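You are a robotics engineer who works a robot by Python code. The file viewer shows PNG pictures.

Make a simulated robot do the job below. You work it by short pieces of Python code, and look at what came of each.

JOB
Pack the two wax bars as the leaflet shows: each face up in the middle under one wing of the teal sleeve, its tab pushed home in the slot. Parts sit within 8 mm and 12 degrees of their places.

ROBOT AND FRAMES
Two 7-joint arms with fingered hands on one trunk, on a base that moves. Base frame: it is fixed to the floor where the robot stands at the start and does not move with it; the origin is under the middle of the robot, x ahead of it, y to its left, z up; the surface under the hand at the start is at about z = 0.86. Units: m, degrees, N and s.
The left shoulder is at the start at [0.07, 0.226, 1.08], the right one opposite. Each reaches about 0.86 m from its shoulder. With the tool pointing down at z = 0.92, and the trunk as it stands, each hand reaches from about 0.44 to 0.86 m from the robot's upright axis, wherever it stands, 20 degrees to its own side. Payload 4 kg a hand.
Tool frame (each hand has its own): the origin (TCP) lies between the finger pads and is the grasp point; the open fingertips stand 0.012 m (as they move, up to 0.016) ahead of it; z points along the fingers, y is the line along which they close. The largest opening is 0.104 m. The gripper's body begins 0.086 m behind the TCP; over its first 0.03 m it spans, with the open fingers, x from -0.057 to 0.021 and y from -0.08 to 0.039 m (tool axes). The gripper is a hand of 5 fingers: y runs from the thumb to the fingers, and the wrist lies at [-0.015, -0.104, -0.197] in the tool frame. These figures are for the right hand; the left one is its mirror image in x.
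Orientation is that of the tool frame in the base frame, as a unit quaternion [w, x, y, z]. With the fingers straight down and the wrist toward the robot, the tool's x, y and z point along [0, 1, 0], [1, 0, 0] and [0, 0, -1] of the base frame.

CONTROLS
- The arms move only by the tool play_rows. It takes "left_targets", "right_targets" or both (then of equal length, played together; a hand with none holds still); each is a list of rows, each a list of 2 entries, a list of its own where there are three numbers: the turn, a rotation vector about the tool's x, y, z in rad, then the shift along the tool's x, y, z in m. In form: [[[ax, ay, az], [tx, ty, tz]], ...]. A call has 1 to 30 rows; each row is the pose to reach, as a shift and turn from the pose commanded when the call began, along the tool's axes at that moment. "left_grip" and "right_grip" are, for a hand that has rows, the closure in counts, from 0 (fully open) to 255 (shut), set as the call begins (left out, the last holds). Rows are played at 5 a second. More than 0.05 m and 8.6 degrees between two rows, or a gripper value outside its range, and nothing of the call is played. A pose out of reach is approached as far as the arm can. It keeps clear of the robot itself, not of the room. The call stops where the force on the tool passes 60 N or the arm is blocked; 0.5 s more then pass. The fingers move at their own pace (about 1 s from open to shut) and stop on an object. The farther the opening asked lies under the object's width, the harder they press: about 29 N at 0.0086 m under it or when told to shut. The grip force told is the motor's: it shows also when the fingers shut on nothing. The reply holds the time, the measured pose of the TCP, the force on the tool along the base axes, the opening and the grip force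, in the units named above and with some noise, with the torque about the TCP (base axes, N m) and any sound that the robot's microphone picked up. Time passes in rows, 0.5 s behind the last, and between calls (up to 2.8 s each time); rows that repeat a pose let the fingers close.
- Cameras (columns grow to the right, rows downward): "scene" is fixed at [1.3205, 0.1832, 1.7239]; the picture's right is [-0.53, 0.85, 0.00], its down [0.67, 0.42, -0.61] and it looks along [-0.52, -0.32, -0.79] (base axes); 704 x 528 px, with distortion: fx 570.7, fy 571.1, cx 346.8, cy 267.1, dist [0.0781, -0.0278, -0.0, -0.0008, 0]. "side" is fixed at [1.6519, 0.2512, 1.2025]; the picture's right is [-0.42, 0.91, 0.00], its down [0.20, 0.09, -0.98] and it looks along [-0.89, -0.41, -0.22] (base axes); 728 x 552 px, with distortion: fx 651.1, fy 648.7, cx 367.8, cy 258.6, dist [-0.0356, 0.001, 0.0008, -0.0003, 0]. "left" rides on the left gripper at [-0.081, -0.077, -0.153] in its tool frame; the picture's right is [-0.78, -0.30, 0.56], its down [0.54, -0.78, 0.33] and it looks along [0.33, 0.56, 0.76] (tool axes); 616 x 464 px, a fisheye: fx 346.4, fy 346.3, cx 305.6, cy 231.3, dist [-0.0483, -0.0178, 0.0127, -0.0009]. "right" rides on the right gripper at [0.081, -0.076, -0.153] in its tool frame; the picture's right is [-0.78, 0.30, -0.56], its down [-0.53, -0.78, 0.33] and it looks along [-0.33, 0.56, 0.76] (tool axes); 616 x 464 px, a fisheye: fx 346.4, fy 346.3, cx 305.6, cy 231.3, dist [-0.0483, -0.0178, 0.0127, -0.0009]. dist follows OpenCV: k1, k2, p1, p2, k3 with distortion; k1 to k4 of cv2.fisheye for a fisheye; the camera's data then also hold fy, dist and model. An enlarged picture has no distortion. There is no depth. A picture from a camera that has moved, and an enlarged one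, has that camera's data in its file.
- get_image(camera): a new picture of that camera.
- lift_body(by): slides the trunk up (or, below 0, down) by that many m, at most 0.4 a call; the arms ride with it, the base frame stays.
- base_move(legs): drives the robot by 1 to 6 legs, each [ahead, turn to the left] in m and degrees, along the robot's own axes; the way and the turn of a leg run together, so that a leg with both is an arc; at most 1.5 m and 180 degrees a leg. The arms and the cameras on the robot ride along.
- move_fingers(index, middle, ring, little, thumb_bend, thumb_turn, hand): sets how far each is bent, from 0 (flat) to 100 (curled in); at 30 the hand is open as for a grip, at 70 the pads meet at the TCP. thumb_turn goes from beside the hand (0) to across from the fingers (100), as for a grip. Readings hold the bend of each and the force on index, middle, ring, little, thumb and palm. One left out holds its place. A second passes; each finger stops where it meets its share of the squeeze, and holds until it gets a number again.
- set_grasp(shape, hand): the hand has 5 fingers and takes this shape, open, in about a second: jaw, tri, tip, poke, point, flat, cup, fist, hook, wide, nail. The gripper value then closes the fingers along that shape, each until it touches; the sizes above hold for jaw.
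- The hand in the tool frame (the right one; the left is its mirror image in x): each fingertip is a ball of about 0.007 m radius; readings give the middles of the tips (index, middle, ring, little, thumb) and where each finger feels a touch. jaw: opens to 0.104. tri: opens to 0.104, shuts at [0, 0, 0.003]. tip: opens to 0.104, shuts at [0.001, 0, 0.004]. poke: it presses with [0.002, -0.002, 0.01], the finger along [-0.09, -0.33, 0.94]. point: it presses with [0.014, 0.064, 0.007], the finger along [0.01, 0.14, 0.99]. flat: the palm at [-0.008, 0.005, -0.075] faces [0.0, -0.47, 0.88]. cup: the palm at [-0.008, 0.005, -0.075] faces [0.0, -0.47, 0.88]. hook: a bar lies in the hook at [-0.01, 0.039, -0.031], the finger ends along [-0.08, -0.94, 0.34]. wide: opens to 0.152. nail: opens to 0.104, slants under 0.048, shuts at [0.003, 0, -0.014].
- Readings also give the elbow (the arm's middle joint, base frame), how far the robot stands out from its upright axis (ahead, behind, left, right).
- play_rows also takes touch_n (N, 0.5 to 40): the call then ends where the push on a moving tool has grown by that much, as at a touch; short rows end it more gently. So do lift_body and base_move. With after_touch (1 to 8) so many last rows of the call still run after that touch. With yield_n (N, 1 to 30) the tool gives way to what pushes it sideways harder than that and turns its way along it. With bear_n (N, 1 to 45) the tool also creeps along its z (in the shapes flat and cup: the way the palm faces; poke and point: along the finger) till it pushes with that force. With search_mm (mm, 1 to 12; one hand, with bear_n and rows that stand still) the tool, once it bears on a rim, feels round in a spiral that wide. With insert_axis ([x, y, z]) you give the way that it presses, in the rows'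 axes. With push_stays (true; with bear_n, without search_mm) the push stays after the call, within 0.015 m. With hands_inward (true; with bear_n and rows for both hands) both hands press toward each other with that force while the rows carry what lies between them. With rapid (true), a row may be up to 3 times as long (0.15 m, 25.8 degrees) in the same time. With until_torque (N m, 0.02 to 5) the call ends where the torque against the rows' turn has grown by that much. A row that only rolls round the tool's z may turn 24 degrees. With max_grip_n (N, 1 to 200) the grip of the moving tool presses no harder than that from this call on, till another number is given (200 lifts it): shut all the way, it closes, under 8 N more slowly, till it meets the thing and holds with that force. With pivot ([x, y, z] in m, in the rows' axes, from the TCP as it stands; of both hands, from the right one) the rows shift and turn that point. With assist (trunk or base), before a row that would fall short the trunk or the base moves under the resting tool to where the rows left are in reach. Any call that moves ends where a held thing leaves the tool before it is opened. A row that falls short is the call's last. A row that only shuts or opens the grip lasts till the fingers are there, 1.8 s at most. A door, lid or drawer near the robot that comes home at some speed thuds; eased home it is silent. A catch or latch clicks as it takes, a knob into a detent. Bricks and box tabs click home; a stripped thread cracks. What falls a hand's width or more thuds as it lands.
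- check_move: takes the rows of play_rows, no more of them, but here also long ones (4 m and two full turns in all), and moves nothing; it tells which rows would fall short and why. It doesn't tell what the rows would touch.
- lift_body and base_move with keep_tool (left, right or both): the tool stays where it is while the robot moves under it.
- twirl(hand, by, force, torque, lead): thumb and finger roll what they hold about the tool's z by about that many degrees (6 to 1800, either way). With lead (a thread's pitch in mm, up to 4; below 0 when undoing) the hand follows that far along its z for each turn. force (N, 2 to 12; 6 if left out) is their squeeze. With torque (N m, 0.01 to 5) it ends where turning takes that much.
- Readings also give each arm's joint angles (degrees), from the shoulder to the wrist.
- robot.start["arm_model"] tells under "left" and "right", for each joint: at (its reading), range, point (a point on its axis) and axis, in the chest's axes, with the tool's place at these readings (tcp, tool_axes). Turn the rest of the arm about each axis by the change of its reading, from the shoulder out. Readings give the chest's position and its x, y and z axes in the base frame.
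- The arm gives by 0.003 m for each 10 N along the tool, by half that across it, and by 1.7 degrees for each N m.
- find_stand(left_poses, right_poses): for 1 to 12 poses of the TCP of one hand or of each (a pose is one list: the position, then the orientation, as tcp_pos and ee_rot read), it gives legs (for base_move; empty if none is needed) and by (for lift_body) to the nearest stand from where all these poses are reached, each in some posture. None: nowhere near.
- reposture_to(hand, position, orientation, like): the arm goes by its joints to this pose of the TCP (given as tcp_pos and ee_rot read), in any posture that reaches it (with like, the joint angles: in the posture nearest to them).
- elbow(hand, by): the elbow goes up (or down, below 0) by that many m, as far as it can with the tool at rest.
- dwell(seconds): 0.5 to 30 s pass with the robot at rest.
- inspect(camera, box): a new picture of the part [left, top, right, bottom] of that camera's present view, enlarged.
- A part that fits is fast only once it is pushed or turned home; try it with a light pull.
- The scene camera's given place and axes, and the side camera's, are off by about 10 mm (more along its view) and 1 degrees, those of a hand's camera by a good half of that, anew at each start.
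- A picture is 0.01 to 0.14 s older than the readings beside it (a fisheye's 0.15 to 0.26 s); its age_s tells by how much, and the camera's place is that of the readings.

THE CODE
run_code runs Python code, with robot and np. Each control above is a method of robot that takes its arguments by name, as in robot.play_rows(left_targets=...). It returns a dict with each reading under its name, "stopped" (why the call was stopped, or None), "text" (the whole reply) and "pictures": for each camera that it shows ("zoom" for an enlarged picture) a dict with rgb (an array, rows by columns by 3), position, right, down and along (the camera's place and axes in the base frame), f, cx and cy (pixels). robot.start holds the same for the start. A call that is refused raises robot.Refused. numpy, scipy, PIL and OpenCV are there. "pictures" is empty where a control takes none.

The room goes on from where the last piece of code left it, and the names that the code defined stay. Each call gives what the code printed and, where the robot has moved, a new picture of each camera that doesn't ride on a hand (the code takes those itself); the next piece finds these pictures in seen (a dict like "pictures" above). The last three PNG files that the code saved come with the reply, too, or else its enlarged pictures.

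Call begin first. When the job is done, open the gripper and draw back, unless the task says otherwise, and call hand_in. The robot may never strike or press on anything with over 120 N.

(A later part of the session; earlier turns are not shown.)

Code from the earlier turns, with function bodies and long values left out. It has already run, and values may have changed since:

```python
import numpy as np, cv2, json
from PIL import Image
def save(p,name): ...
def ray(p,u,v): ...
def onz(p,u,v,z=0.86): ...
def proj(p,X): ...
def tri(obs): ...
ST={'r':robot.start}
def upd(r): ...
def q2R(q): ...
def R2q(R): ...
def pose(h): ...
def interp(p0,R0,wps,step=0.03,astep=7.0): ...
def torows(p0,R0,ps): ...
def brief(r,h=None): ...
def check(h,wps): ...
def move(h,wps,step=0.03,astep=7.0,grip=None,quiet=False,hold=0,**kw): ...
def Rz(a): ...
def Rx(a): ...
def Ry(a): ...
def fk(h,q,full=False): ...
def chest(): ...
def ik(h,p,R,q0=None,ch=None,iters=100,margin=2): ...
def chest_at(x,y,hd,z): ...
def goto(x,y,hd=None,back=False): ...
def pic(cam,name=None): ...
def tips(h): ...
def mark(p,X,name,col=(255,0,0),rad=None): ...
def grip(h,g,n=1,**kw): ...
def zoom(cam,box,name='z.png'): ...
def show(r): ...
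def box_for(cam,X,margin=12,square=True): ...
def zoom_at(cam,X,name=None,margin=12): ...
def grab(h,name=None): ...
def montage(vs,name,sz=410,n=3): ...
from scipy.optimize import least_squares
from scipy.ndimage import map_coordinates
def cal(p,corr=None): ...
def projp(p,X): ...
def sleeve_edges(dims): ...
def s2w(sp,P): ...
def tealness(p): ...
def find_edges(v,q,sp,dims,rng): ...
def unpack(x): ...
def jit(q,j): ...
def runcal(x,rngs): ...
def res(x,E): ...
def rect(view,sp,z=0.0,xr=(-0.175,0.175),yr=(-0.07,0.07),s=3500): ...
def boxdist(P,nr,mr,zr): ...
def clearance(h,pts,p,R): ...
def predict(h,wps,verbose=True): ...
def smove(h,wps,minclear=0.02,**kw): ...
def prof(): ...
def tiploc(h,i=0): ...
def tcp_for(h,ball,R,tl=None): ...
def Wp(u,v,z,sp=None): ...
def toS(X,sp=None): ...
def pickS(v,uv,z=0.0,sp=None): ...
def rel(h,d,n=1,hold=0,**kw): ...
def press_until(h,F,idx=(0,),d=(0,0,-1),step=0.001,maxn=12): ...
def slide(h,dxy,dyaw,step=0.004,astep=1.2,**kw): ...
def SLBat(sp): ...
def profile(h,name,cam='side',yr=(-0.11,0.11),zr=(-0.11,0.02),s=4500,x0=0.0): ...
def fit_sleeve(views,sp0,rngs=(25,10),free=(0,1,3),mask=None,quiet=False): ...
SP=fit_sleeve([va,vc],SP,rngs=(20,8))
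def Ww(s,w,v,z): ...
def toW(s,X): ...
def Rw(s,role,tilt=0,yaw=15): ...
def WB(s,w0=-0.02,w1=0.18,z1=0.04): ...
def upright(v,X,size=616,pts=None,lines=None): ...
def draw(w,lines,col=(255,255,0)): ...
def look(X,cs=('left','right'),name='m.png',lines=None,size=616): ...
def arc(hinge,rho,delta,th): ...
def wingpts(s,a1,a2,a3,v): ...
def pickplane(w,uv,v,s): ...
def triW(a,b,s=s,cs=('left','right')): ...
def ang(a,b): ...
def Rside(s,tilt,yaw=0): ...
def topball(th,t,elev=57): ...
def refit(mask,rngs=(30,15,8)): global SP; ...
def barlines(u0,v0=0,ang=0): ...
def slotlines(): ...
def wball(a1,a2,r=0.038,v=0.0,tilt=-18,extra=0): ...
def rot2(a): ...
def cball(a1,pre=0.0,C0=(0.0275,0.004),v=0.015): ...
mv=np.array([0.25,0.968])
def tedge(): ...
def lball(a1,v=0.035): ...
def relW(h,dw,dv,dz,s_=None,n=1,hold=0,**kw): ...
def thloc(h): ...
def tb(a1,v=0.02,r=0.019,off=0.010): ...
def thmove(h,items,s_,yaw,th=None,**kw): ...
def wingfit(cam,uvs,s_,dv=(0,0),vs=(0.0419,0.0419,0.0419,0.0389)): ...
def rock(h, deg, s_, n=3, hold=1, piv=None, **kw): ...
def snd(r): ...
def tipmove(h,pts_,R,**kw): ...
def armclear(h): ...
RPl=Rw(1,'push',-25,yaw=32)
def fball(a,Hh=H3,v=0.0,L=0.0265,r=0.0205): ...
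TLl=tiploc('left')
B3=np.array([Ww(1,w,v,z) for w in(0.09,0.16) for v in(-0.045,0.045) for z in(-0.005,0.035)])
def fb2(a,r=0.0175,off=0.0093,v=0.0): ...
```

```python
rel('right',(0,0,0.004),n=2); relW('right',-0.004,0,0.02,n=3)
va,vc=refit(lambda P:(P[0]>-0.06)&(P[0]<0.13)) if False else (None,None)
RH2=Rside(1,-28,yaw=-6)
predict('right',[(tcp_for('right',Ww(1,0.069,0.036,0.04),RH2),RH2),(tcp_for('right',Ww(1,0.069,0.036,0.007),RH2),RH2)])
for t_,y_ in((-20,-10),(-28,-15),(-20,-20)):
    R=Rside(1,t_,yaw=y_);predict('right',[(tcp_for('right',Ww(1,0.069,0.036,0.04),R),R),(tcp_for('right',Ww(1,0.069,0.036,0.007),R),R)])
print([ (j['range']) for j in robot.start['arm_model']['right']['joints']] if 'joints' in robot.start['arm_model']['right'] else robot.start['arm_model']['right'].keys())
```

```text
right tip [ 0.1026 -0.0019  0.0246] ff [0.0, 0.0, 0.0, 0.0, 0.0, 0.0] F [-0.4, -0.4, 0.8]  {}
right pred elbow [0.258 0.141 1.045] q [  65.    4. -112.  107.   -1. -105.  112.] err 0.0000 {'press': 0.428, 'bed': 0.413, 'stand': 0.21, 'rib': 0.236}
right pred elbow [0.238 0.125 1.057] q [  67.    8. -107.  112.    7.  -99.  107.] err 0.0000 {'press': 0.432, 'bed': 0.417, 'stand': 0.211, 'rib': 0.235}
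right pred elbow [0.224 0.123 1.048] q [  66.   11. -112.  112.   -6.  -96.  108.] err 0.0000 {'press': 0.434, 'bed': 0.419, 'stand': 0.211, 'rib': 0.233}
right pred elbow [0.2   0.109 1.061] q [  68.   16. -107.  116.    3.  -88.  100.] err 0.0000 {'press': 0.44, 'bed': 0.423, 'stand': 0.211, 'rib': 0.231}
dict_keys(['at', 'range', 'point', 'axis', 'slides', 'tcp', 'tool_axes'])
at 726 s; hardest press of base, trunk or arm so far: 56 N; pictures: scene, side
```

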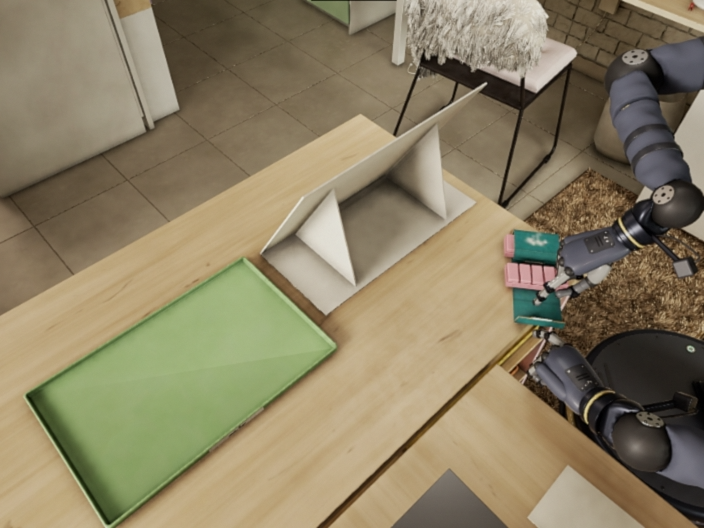

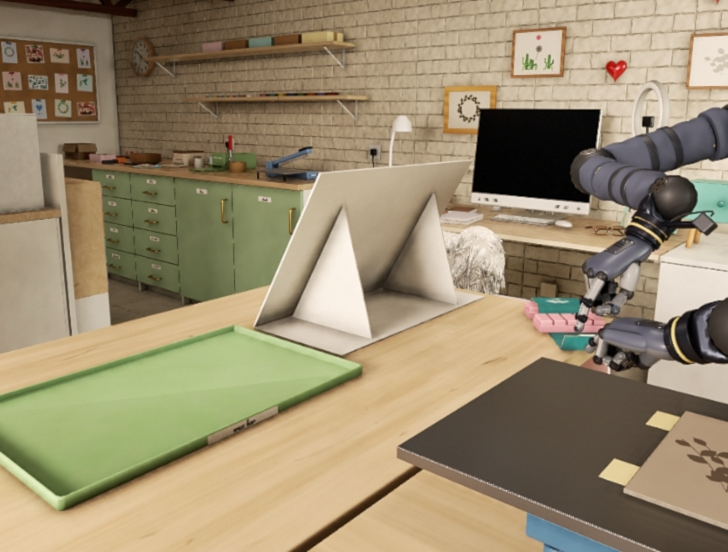

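```python
NW=dict(w2=0.0645,z2=0.0262)
def model3(far,nw):
    S=[];h=0.0419
    S+=[((-0.018,-h,nw['z2']),(-0.060,-h,nw['z2']),(0,-1,0),8),((-0.018,h,nw['z2']),(-0.060,h,nw['z2']),(0,1,0),8)]
    S+=[((-nw['w2'],-0.038,nw['z2']),(-nw['w2'],0.038,nw['z2']),(-1,0,0),14)]
    if 'wall' in far: S+=[((0.064,t*h,0),(0.082,t*h,0),(0,t,0),5) for t in(-1,1)]
    if 'top' in far: S+=[((0.087,t*h,0),(0.13,t*h,0),(0,t,0),8) for t in(-1,1)]
    if 'c3' in far: S+=[((0.1375,-0.04,-0.0003),(0.1375,0.04,-0.0003),(1,0,0),14)]
    if 'c2' in far: S+=[((0.0865,-0.04,-0.0003),(0.0865,0.04,-0.0003),(1,0,0),14)]
    if 'c1' in far: S+=[((0.062,-0.04,-0.0003),(0.062,0.04,-0.0003),(1,0,0),14)]
    P=[];N=[];T=[]
    for a,b,n,k in S:
        a=np.array(a);b=np.array(b)
        for u in np.linspace(0,1,k): P.append(a*(1-u)+b*u);N.append(n);T.append((b-a)/np.linalg.norm(b-a))
    return np.array(P),np.array(N,float),np.array(T)
def find3(v,q,sp,far,nw,rng):
    P,N,Tn=model3(far,nw);a=projp(q,s2w(sp,P));tn=projp(q,s2w(sp,P+0.001*Tn))-a;o=projp(q,s2w(sp,P+0.001*N))-a
    n=np.c_[-tn[:,1],tn[:,0]];n/=np.linalg.norm(n,axis=1)[:,None];n*=np.sign((n*o).sum(1))[:,None]
    T=tealness(v);im=np.asarray(v['rgb']).astype(float);out=[];ss=np.arange(-rng,rng+.01,0.5)
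    for i in range(len(P)):
        pts=a[i]+ss[:,None]*n[i]
        if pts.min()<1 or pts[:,0].max()>T.shape[1]-2 or pts[:,1].max()>T.shape[0]-2: continue
        t=map_coordinates(T,[pts[:,1],pts[:,0]],order=1)
        ks=[k for k in range(6,len(ss)-9) if t[k]>0.07>=t[k+1] and t[k-6]>0.14 and t[k+8]<-0.015]
        if len(ks)!=1: continue
        k=ks[0];e=pts[k+8];col=im[int(e[1]),int(e[0])]
        if col[0]-col[2]<22: continue
        s_=ss[k]+0.5*(t[k]-0.07)/(t[k]-t[k+1]);out.append((i,a[i]+s_*n[i],n[i]))
    return out
def refit3(far=(),calib=False,rngs=(40,20,10),show=None):
    global SP
    Bx=s2w(SP,np.array([[u,v,z] for u in(-0.08,0.15 if 'top' in far else 0.10) for v in(-0.06,0.06) for z in(0,0.03)]))
    views=[zoom_at('scene',Bx,None),zoom_at('side',Bx,None)];Q=[cal(v) for v in views];sp=SP.copy();nw=dict(NW)
    for rng in rngs:
        E=[find3(v,q,sp,far,nw,rng) for v,q in zip(views,Q)]
        def f(y):
            s_=sp.copy();s_[[0,1,3]]=y[:3];n_=dict(w2=y[3],z2=y[4]) if calib else nw
            W=s2w(s_,model3(far,n_)[0])
            return np.concatenate([((projp(q,W[[a[0] for a in e]])-np.array([a[1] for a in e]))*np.array([a[2] for a in e])).sum(1) for q,e in zip(Q,E) if e])
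        o=least_squares(f,list(sp[[0,1,3]])+([nw['w2'],nw['z2']] if calib else []),loss='soft_l1',x_scale='jac');sp[[0,1,3]]=o.x[:3]
        if calib: nw=dict(w2=o.x[3],z2=o.x[4])
    print('fit',[len(e) for e in E],'rms %.2f'%np.sqrt(np.mean(o.fun**2)),sp.round(4),'change',(sp-SP).round(4),nw if calib else '')
    SP=sp
    if calib: NW.update(nw)
    if show:
        ims=[]
        for v,q,e in zip(views,Q,E):
            im=np.array(v['rgb']).copy()
            for p in projp(q,s2w(sp,model3(far,nw)[0])): cv2.circle(im,tuple(np.round(p).astype(int)),2,(255,255,0),-1)
            for a in e: cv2.circle(im,tuple(np.round(a[1]).astype(int)),1,(255,0,0),-1)
            ims.append(im)
        H=max(i.shape[0] for i in ims);Image.fromarray(np.hstack([np.pad(i,((0,H-i.shape[0]),(0,0),(0,0))) for i in ims])).save(show)
relW('right',-0.02,0.05,0.04,n=4)
relW('left',0.015,0.01,0.0,n=2)
refit3(('wall','top','c3'),calib=True,show='m.png')
```

```text
right tip [0.0822 0.0458 0.0632] ff [0.0, 0.0, 0.0, 0.1, 0.0, 0.1] F [-0.4, -0.5, 0.2]  {}
left tip [0.1759 0.0074 0.0078] ff [0.0, 0.1, 0.0, 0.1, 0.0, 0.0] F [0.2, 0.6, -0.1]  {}
fit [68, 50] rms 0.98 [ 0.5444  0.1122  0.8624 23.747 ] change [-0.0011  0.0006  0.      1.1079] {'w2': np.float64(0.06391979535897369), 'z2': np.float64(0.025047180503817993)}
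at 728 s; hardest press of base, trunk or arm so far: 56 N; pictures: scene, side, m.png
```

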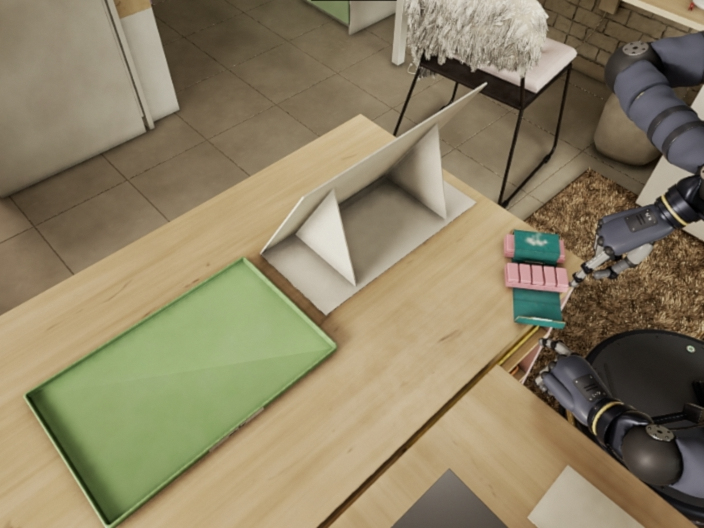

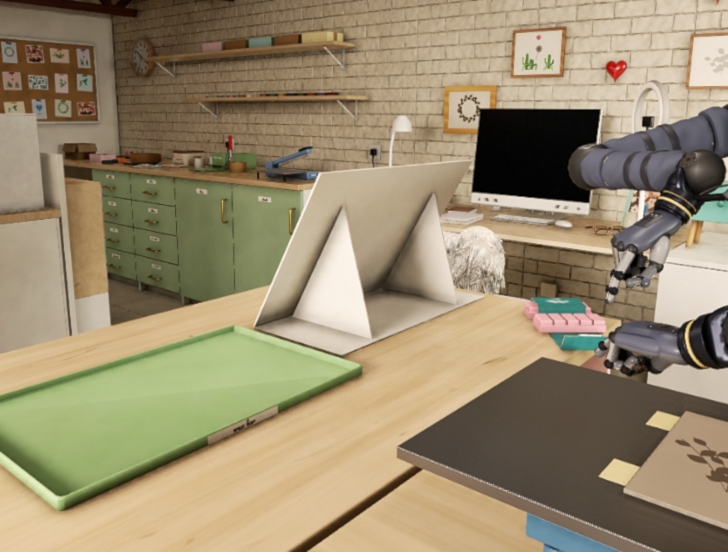

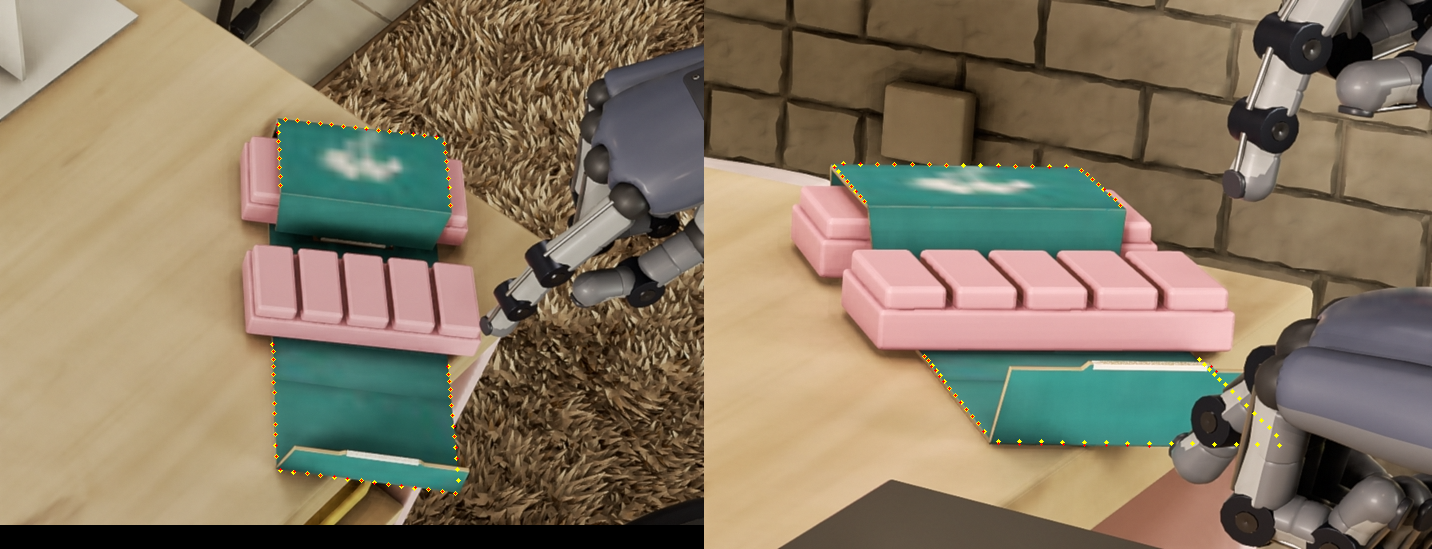

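```python
RH2=Rside(1,-26,yaw=-8)
tipmove('right',[(0.072,0.036,0.05),(0.070,0.035,0.025),(0.070,0.035,0.011)],RH2,step=0.008,astep=4,hold=1);armclear('right')
RPl=Rw(1,'push',-25,yaw=30)
tipmove('left',[(0.165,0.015,-0.005),(0.152,0.015,-0.010)],RPl,tl=TLl,step=0.006,hold=1)
B4=np.array([Ww(1,w,v,z) for w in(0.04,0.15) for v in(-0.02,0.06) for z in(-0.01,0.05)])
look(B4,cs=('left','right'),name='m.png',lines=[wingpts(1,0,0,82,0.0419)])
look(B4,cs=('scene','side'),name='m2.png',lines=[wingpts(1,0,0,82,0.0419)])
print(toW(1,tips('right')).round(3))
```

```text
right tip [0.0696 0.0365 0.0108] F [0.5, 0.4, 0.0] ff [0.1, 0.0, 0.0, 0.0, 0.1, 0.0]  []
right elbow [0.244, 0.1316, 1.0495] q [  66.5    6.4 -112.4  109.6    0.2 -101.1  111.9] {'press': 0.466, 'bed': 0.471, 'stand': 0.225, 'rib': 0.267}
left tip [ 0.1514  0.0137 -0.0085] F [0.2, 0.5, 0.5] ff [0.1, 0.0, 0.0, 0.0, 0.0, 0.1]  []
[[0.07  0.037 0.01 ]
 [0.035 0.119 0.032]
 [0.019 0.121 0.034]
 [0.006 0.123 0.038]
 [0.069 0.077 0.021]]
at 734 s; hardest press of base, trunk or arm so far: 56 N; pictures: scene, side, m.png, m2.png
```

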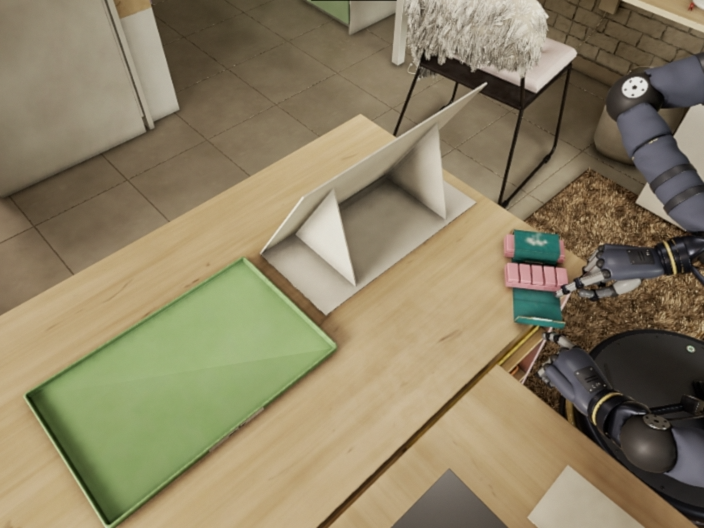

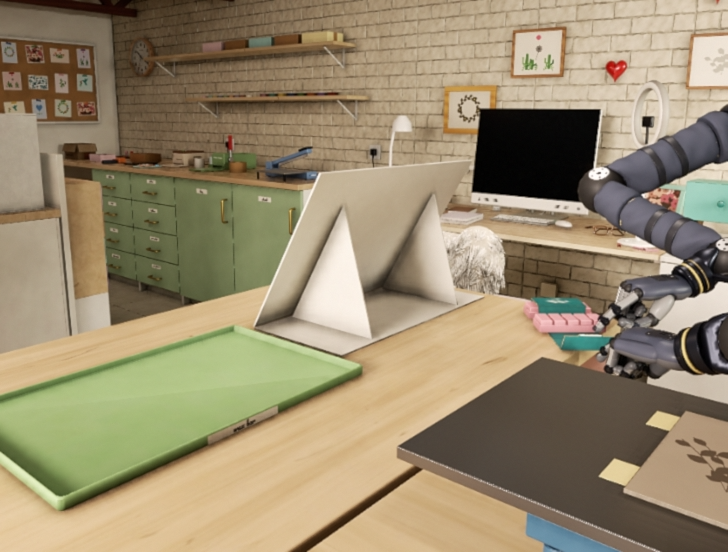

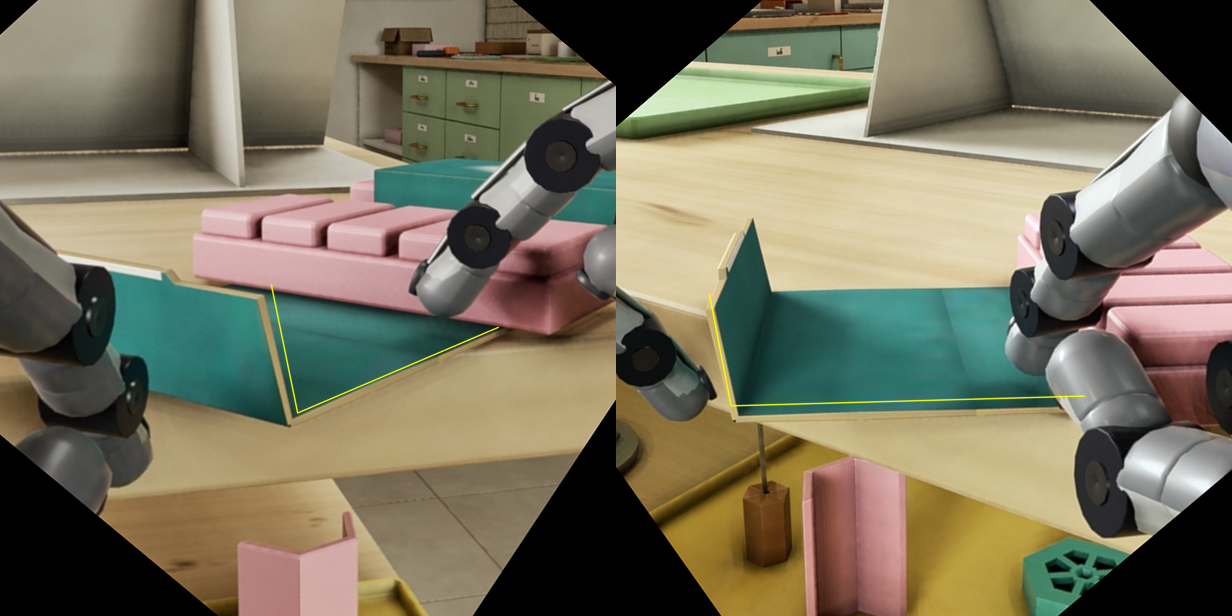

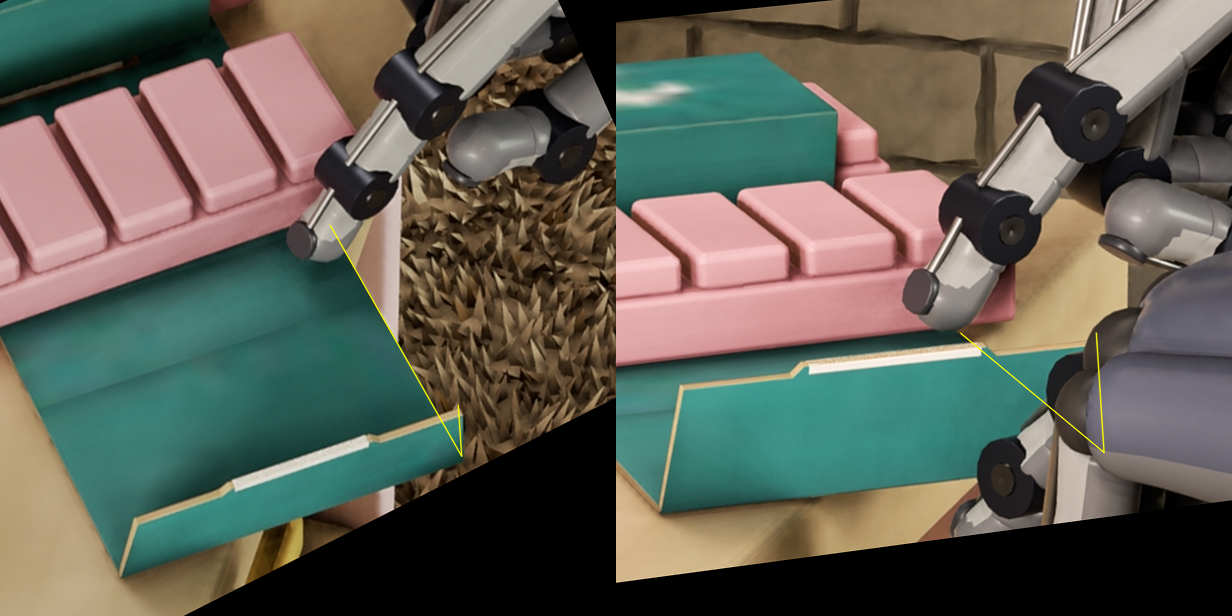

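```python
r=press_until('right',6.0,maxn=16)
print(toW(1,tips('right')[0]).round(4))
refit3(('wall','top','c3'))
H2o=np.array([0.0845,0.0])
def tball(a,v=0.015,r=0.042):
    K=H2o+rot2(a)@np.array([0.053,-0.002])+np.array([0.0030,-0.0066])
    Wl=H2o+rot2(a)@np.array([r,-0.0093])
    t=np.clip((a-20)/(60-20),0,1)
    b=K*(1-t)+Wl*t
    return (b[0],v,b[1])
print([np.round(tball(a),4) for a in(0,10,20,30,40,50,60,90,120)])
tipmove('left',[(0.1415,0.015,-0.011)]+[tball(a) for a in(0,5,10,15,20,26,32,38,44,50,56,62)],RPl,tl=TLl,step=0.003,hold=1)
print(ST['r']['right_finger forces'])
B4=np.array([Ww(1,w,v,z) for w in(0.03,0.13) for v in(-0.02,0.06) for z in(-0.005,0.065)])
look(B4,cs=('left','right'),name='m.png',lines=[wingpts(1,0,62,82,0.0419)])
```

```text
press 13 [0.5542, 0.2114, 0.837] [6.7, 0.0, 0.0, 0.0, 0.1, 0.0] [-0.6, 0.4, 7.4] None
[[0.0698 0.0323 0.0032]]
fit [66, 52] rms 1.01 [ 0.5445  0.1121  0.8624 23.5732] change [ 0.0001 -0.0001  0.     -0.1739] 
[array([ 0.1405,  0.015 , -0.0086]), array([0.14  , 0.015 , 0.0006]), array([0.138 , 0.015 , 0.0096]), array([0.1322, 0.015 , 0.0169]), array([0.126 , 0.015 , 0.0229]), array([0.1197, 0.015 , 0.0278]), array([0.1136, 0.015 , 0.0317]), array([0.0938, 0.015 , 0.042 ]), array([0.0716, 0.015 , 0.041 ])]
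left tip [0.1108 0.016  0.0336] F [1.6, 0.2, 0.8] ff [0.8, 0.1, 0.1, 0.0, 0.0, 0.0]  []
[8.0, 0.0, 0.0, 0.0, 0.1, 0.0]
at 746 s; hardest press of base, trunk or arm so far: 56 N; pictures: scene, side, m.png
```

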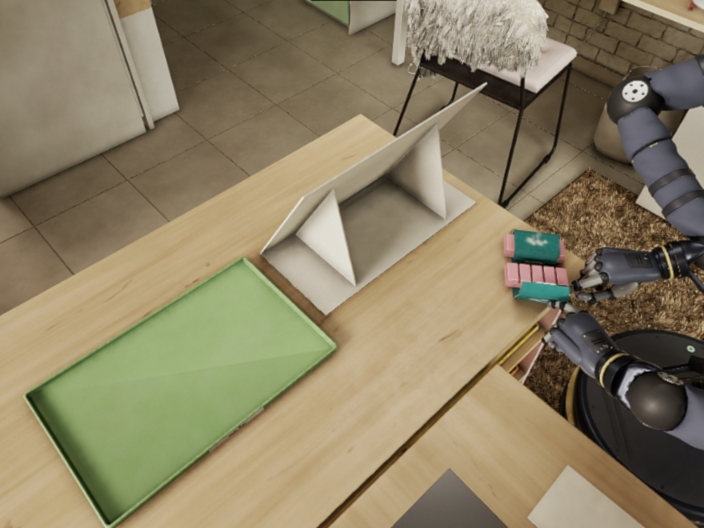

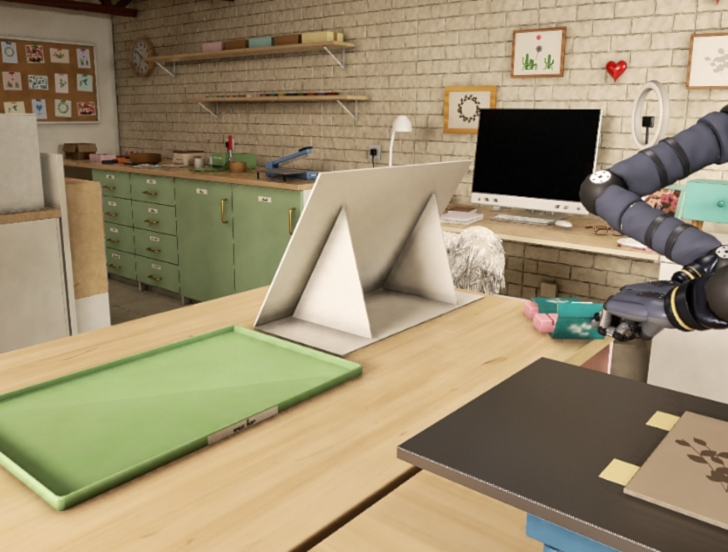

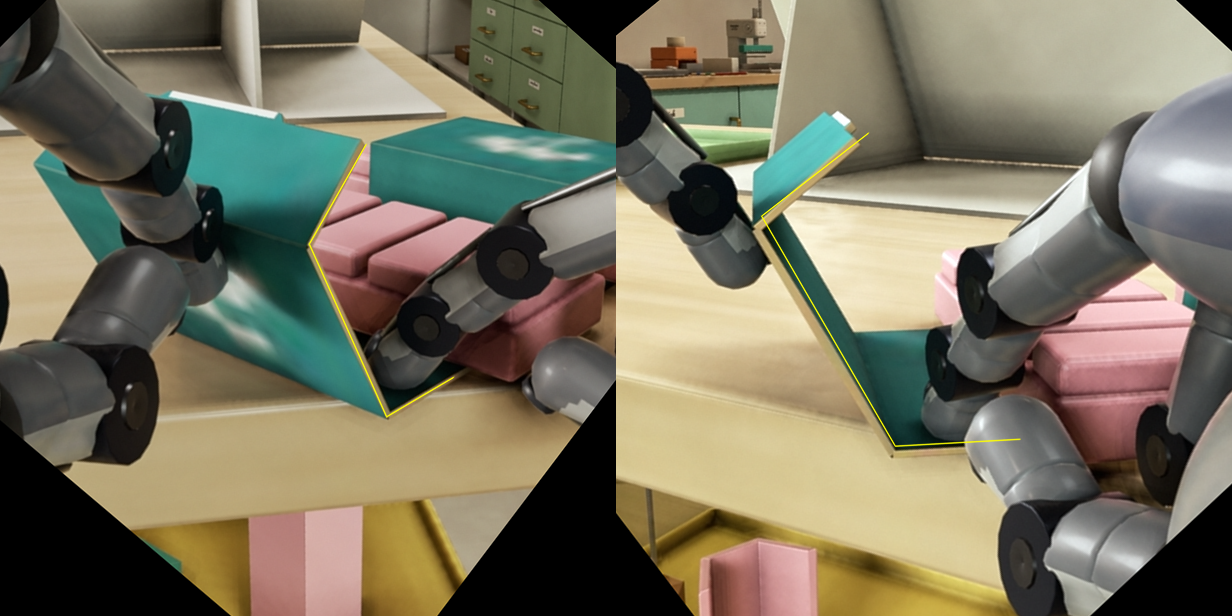

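```python
tipmove('left',[tball(a,r=0.040) for a in(68,76,84,92,100,108)],RPl,tl=TLl,step=0.003,hold=1)
print(ST['r']['right_finger forces'])
look(B4,cs=('left','right'),name='m.png',lines=[wingpts(1,0,108,82,0.0419)])
```

```text
left tip [0.0821 0.0137 0.0405] F [0.4, -0.5, 0.4] ff [0.6, 0.0, 0.1, 0.1, 0.1, 0.1]  []
[7.4, 0.0, 0.0, 0.0, 0.1, 0.0]
at 750 s; hardest press of base, trunk or arm so far: 56 N; pictures: scene, side, m.png
```

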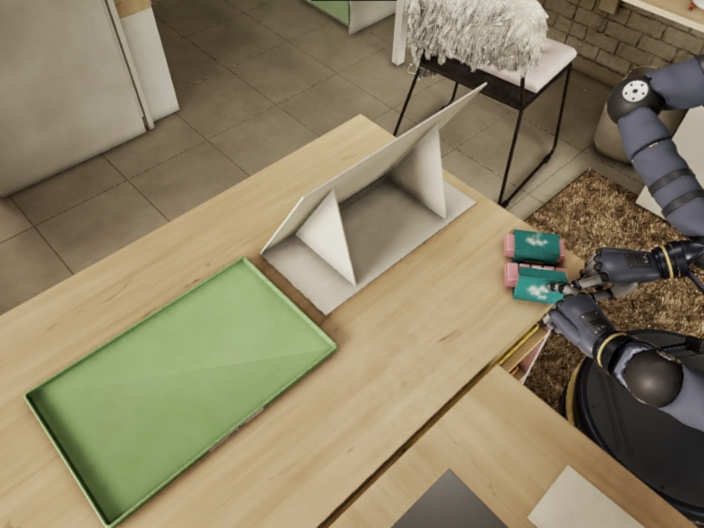

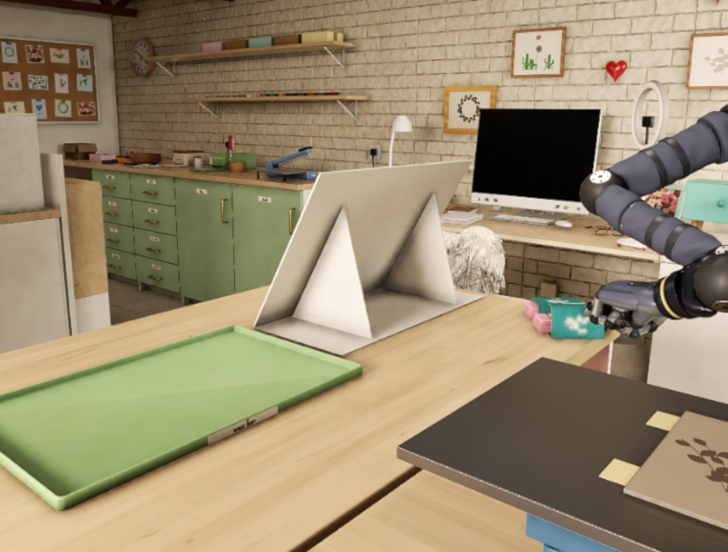

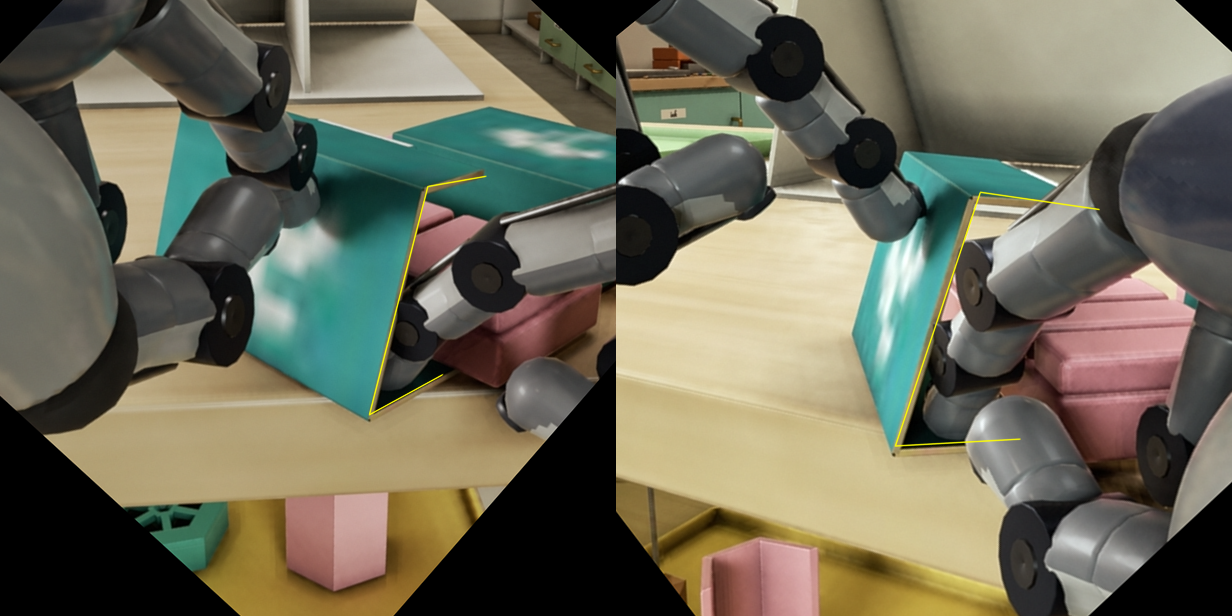

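```python
for a in(111,114,117,120):
    d=np.array(tball(a,r=0.040))-np.array(tball(a-3,r=0.040))
    r=relW('left',d[0],0,d[2],n=1,hold=1)
    if r['left_finger forces'][0]>1.3: break
print(a,ST['r']['right_finger forces'])
look(B4,cs=('left','right'),name='m.png',lines=[wingpts(1,0,a,82,0.0419)])
```

```text
left tip [0.0803 0.0143 0.0409] ff [0.9, 0.1, 0.0, 0.1, 0.1, 0.0] F [1.1, 1.6, 0.4]  {}
left tip [0.0783 0.0148 0.0403] ff [2.4, 0.0, 0.0, 0.1, 0.1, 0.0] F [2.0, 1.4, -0.4]  {}
114 [13.0, 0.0, 0.1, 0.0, 0.0, 0.1]
at 751 s; hardest press of base, trunk or arm so far: 56 N; pictures: scene, side, m.png
```

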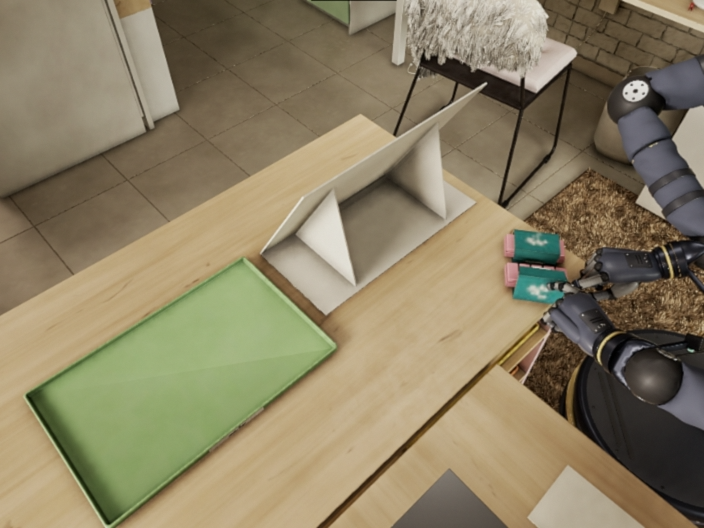

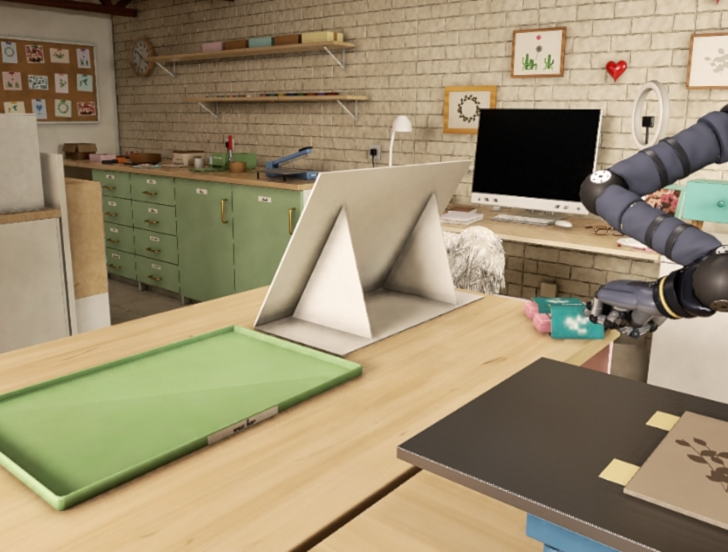

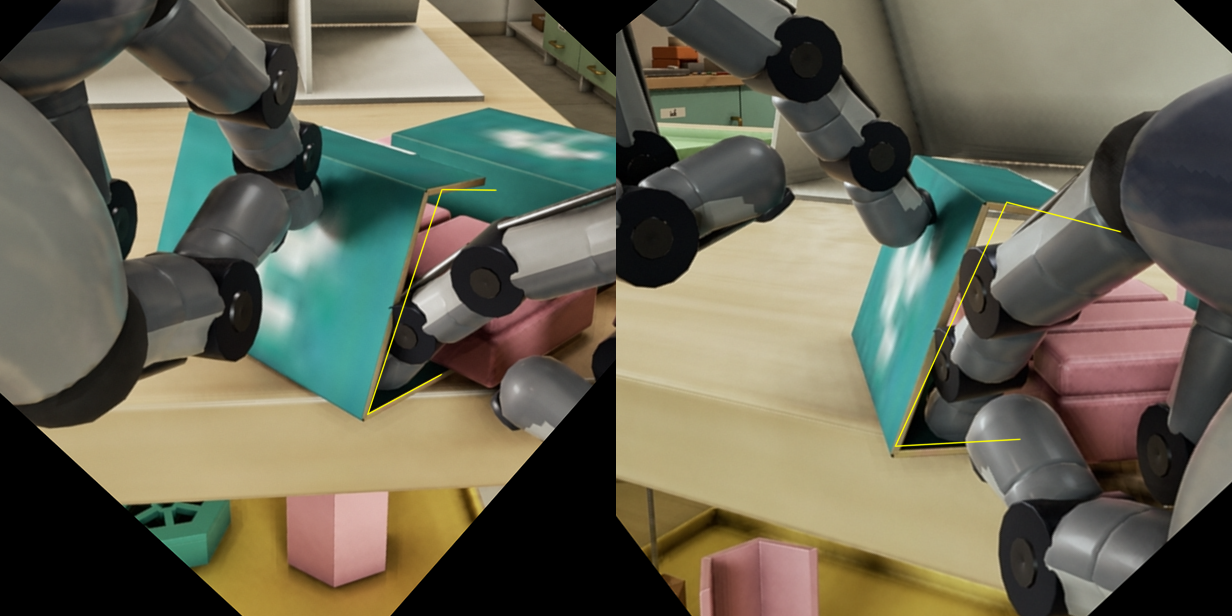

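```python
tipmove('left',[tball(a,r=0.038) for a in(106,98,90,82,74,66)]+[(0.125,0.02,0.022)],RPl,tl=TLl,step=0.004,hold=2)
look(B4,cs=('left','right'),name='m.png',lines=[wingpts(1,0,78,82,0.0419)])
refit3(('c2',),show='m2.png')
```

```text
left tip [0.1258 0.0183 0.0221] F [-0.4, -0.4, 0.2] ff [0.0, 0.0, 0.1, 0.0, 0.1, 0.0]  []
fit [44, 35] rms 1.37 [ 0.5442  0.1123  0.8624 23.6422] change [-0.0003  0.0002  0.      0.069 ]
at 756 s; hardest press of base, trunk or arm so far: 56 N; pictures: scene, side, m.png, m2.png
```

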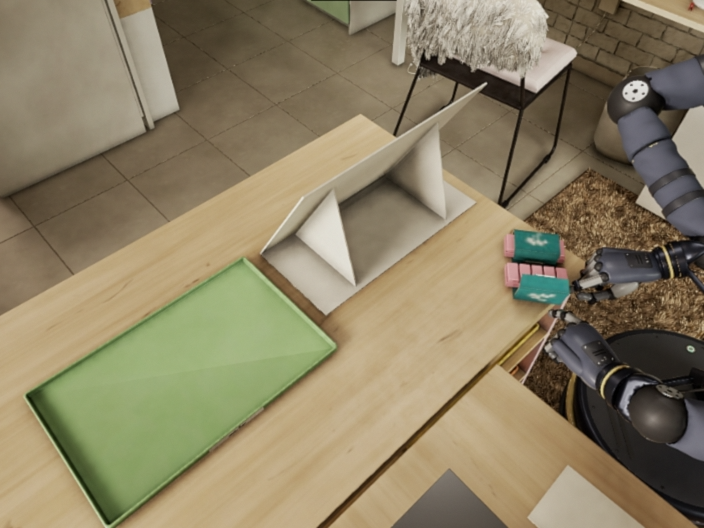

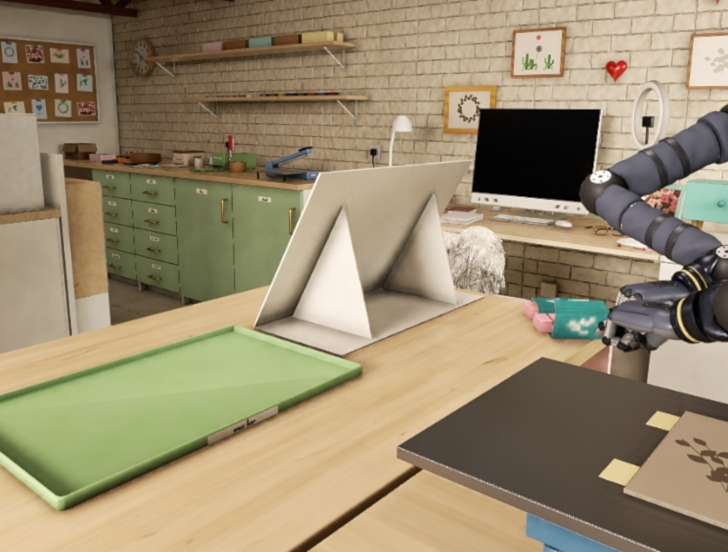

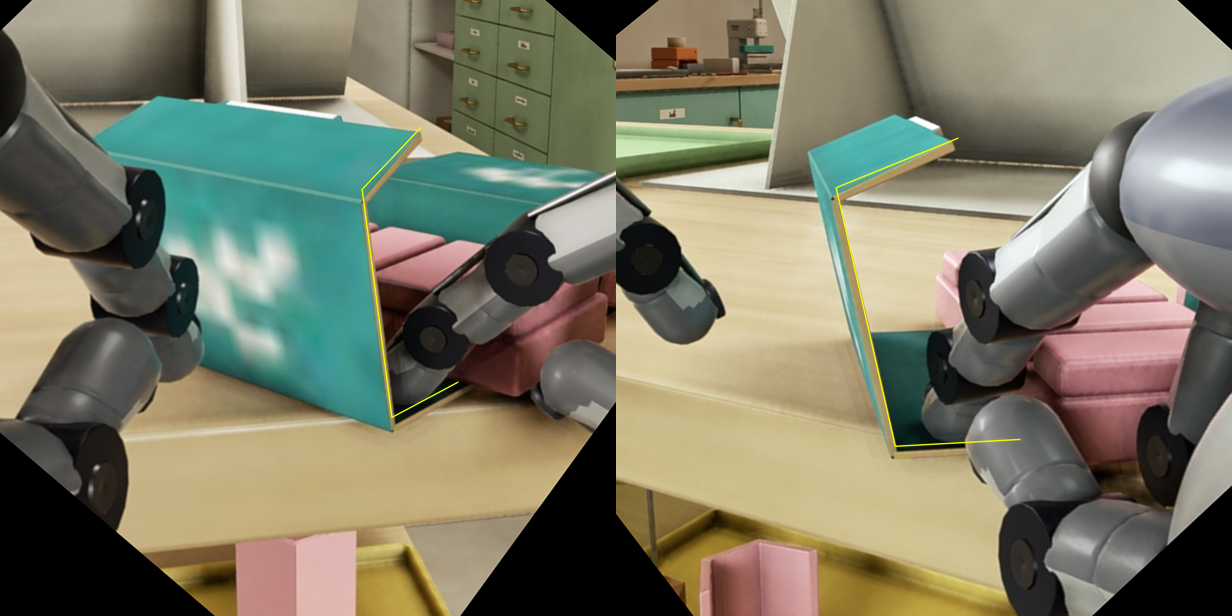

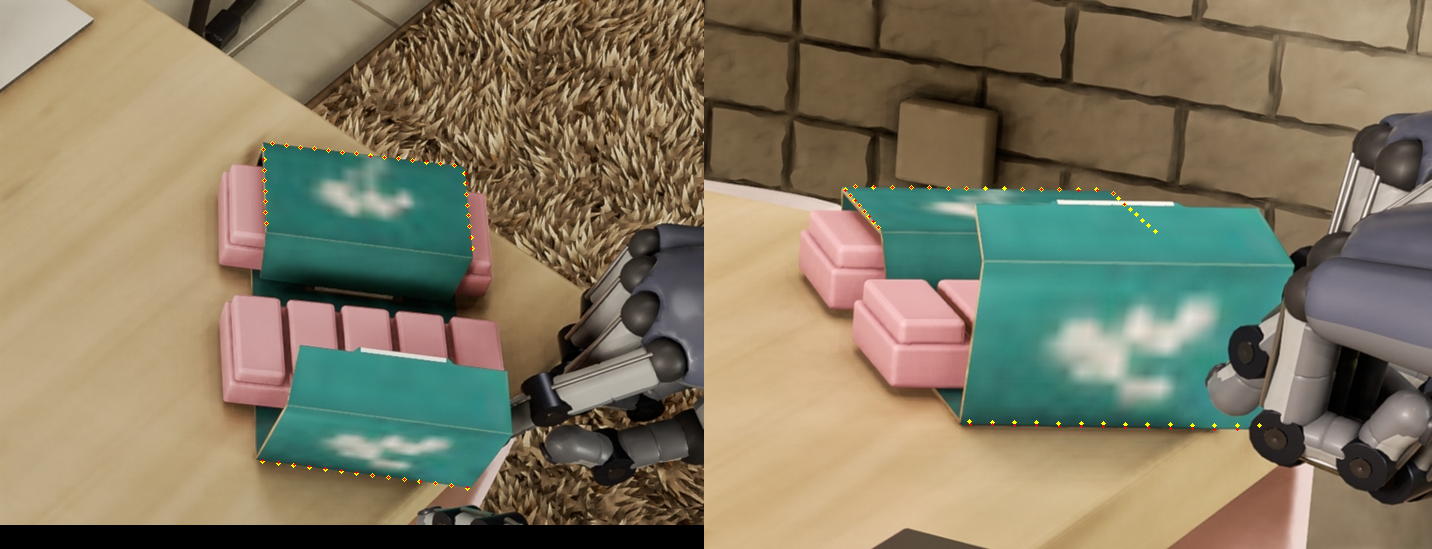

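```python
relW('right',0,0,0.002,n=2)
r=slide('right',mv*0.0055,0,step=0.001);print(r['right_finger forces'])
refit3(('c2',))
relW('right',0,0.0,0.009,n=5)
relW('right',0.001,0.004,0.006,n=3)
relW('right',0.002,0.035,0.012,n=5)
refit3(('c2',),show='m2.png')
for w_,v_ in((0.0865,0.0419),(0.0895,0.035)): print('overhang',Ww(1,w_,v_,0)[:2]@mv-0.3175)
```

```text
right tip [0.0705 0.0332 0.006 ] ff [6.3, 0.1, 0.0, 0.0, 0.1, 0.0] F [0.3, -1.4, 5.9]  {}
t=758.0 stopped=None
 right pos [0.5539, 0.215, 0.8384] q [0.221, 0.937, 0.262, 0.065] F [-1.2, -2.2, 6.2] w 0.0959 gf 0.1 ff [5.3, 0.0, 0.1, 0.0, 0.0, 0.1]
 right joints allow a turn about the tool's z of: [60.0, -120.0] | hardest press of base, trunk or arm so far: 56 N | stops so far: 1
[5.3, 0.0, 0.1, 0.0, 0.0, 0.1]
fit [44, 36] rms 1.47 [ 0.5451  0.1131  0.8624 24.9063] change [0.001  0.0007 0.     1.2641] 
right tip [0.0725 0.0382 0.0075] ff [0.7, 0.0, 0.1, 0.0, 0.0, 0.1] F [0.5, -0.6, 1.3]  {}
right tip [0.0734 0.0412 0.0147] ff [0.0, 0.0, 0.0, 0.1, 0.0, 0.0] F [-0.3, -0.4, -1.0]  {}
right tip [0.0772 0.0745 0.0263] ff [0.1, 0.0, 0.0, 0.0, 0.0, 0.1] F [-0.1, 0.1, 0.2]  {}
fit [43, 36] rms 1.19 [ 0.5479  0.1152  0.8624 28.2731] change [0.0028 0.0022 0.     3.3668] 
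overhang 0.020486502696805686
overhang 0.01745729532251067
at 762 s; hardest press of base, trunk or arm so far: 56 N; pictures: scene, side, m2.png
```

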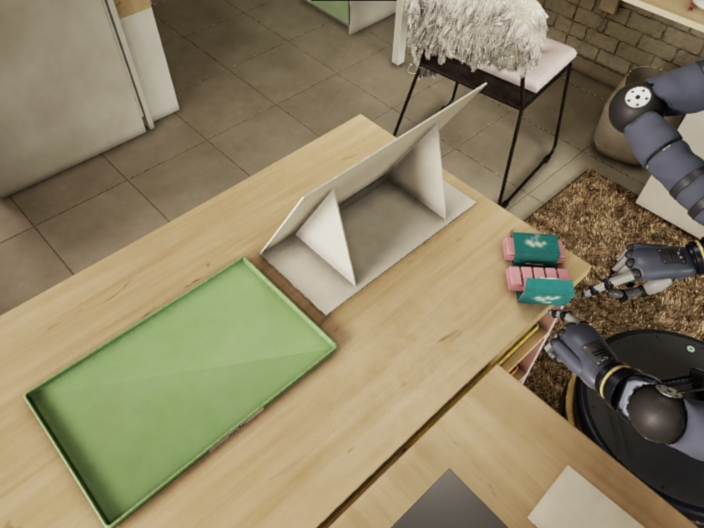

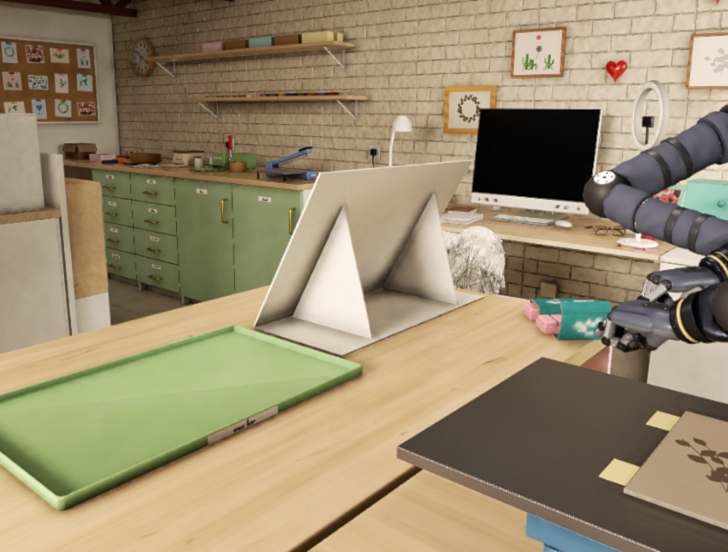

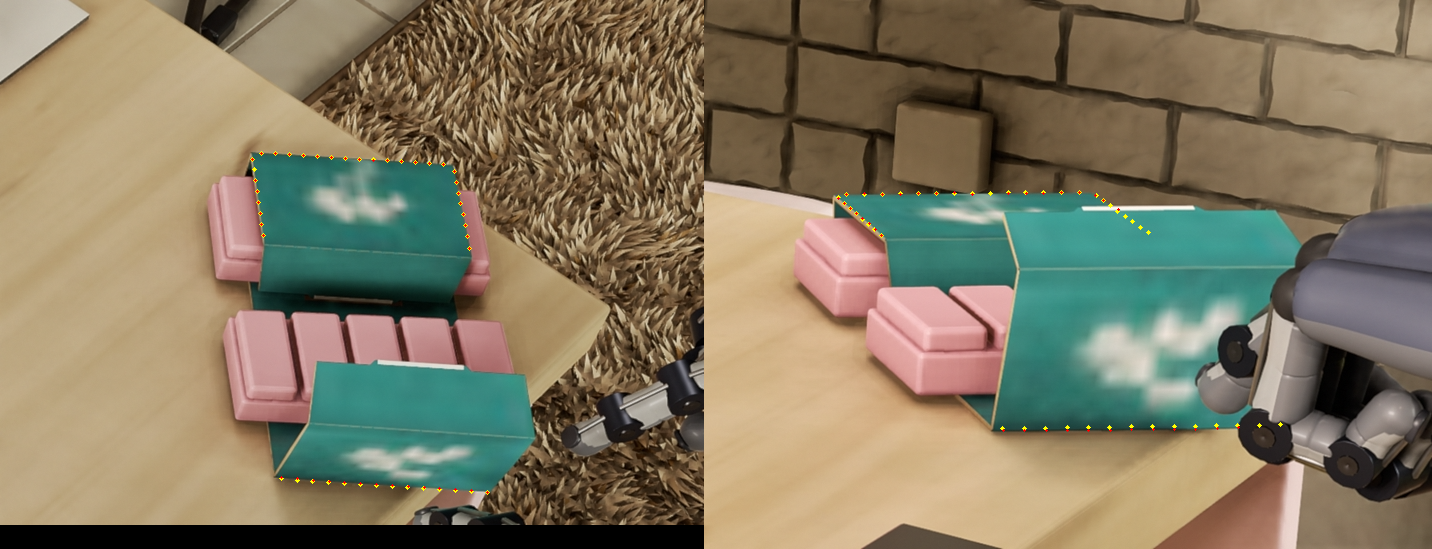

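```python
RA=Rside(1,0,yaw=-12)
tipmove('right',[(0.07,0.085,0.06),(-0.028,0.06,0.065),(-0.028,0.026,0.05),(-0.028,0.026,0.036)],RA,step=0.012,astep=4,hold=1);armclear('right')
r=press_until('right',6.5,maxn=14)
print(toW(1,tips('right')[0]).round(4))
RLl=Rw(1,'push',-32,yaw=27)
tipmove('left',[(0.125,0.032,0.005),(0.112,0.032,-0.009),(0.100,0.032,-0.0105)],RLl,tl=TLl,step=0.008,astep=4,hold=1);armclear('left')
refit3(('c2',),show='m2.png')
B5=np.array([Ww(1,w,v,z) for w in(-0.06,0.12) for v in(0.0,0.06) for z in(-0.02,0.05)])
look(B5,cs=('left','right'),name='m.png',lines=[wingpts(1,0,78,82,0.0419)]+slotlines())
```

```text
right tip [-0.0285  0.0262  0.0353] F [-0.1, 0.8, 0.1] ff [0.0, 0.0, 0.0, 0.1, 0.0, 0.1]  []
right elbow [0.1036, 0.0854, 1.0898] q [ 69.8  33.1 -90.  124.8  33.1 -85.4  83.1] {'press': 0.562, 'bed': 0.528, 'stand': 0.21, 'rib': 0.204}
press 12 [0.4588, 0.1641, 0.892] [7.4, 0.1, 0.1, 0.0, 0.0, 0.0] [-2.0, 1.4, 8.9] None
[[-0.0287  0.0268  0.0304]]
left tip [ 0.1013  0.0294 -0.0097] F [0.5, -0.2, 0.3] ff [0.0, 0.2, 0.0, 0.0, 0.0, 0.0]  []
left elbow [0.7691, 0.6742, 1.0061] q [ 24.9  54.  -49.1  93.9 128.4 -33.5 -83.5] {'press': 0.195, 'bed': 0.21, 'stand': 0.372, 'rib': 0.337}
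fit [39, 34] rms 1.17 [ 0.5485  0.1149  0.8624 28.0831] change [ 0.0006 -0.0003  0.     -0.19  ]
at 775 s; hardest press of base, trunk or arm so far: 56 N; pictures: scene, side, m2.png, m.png
```

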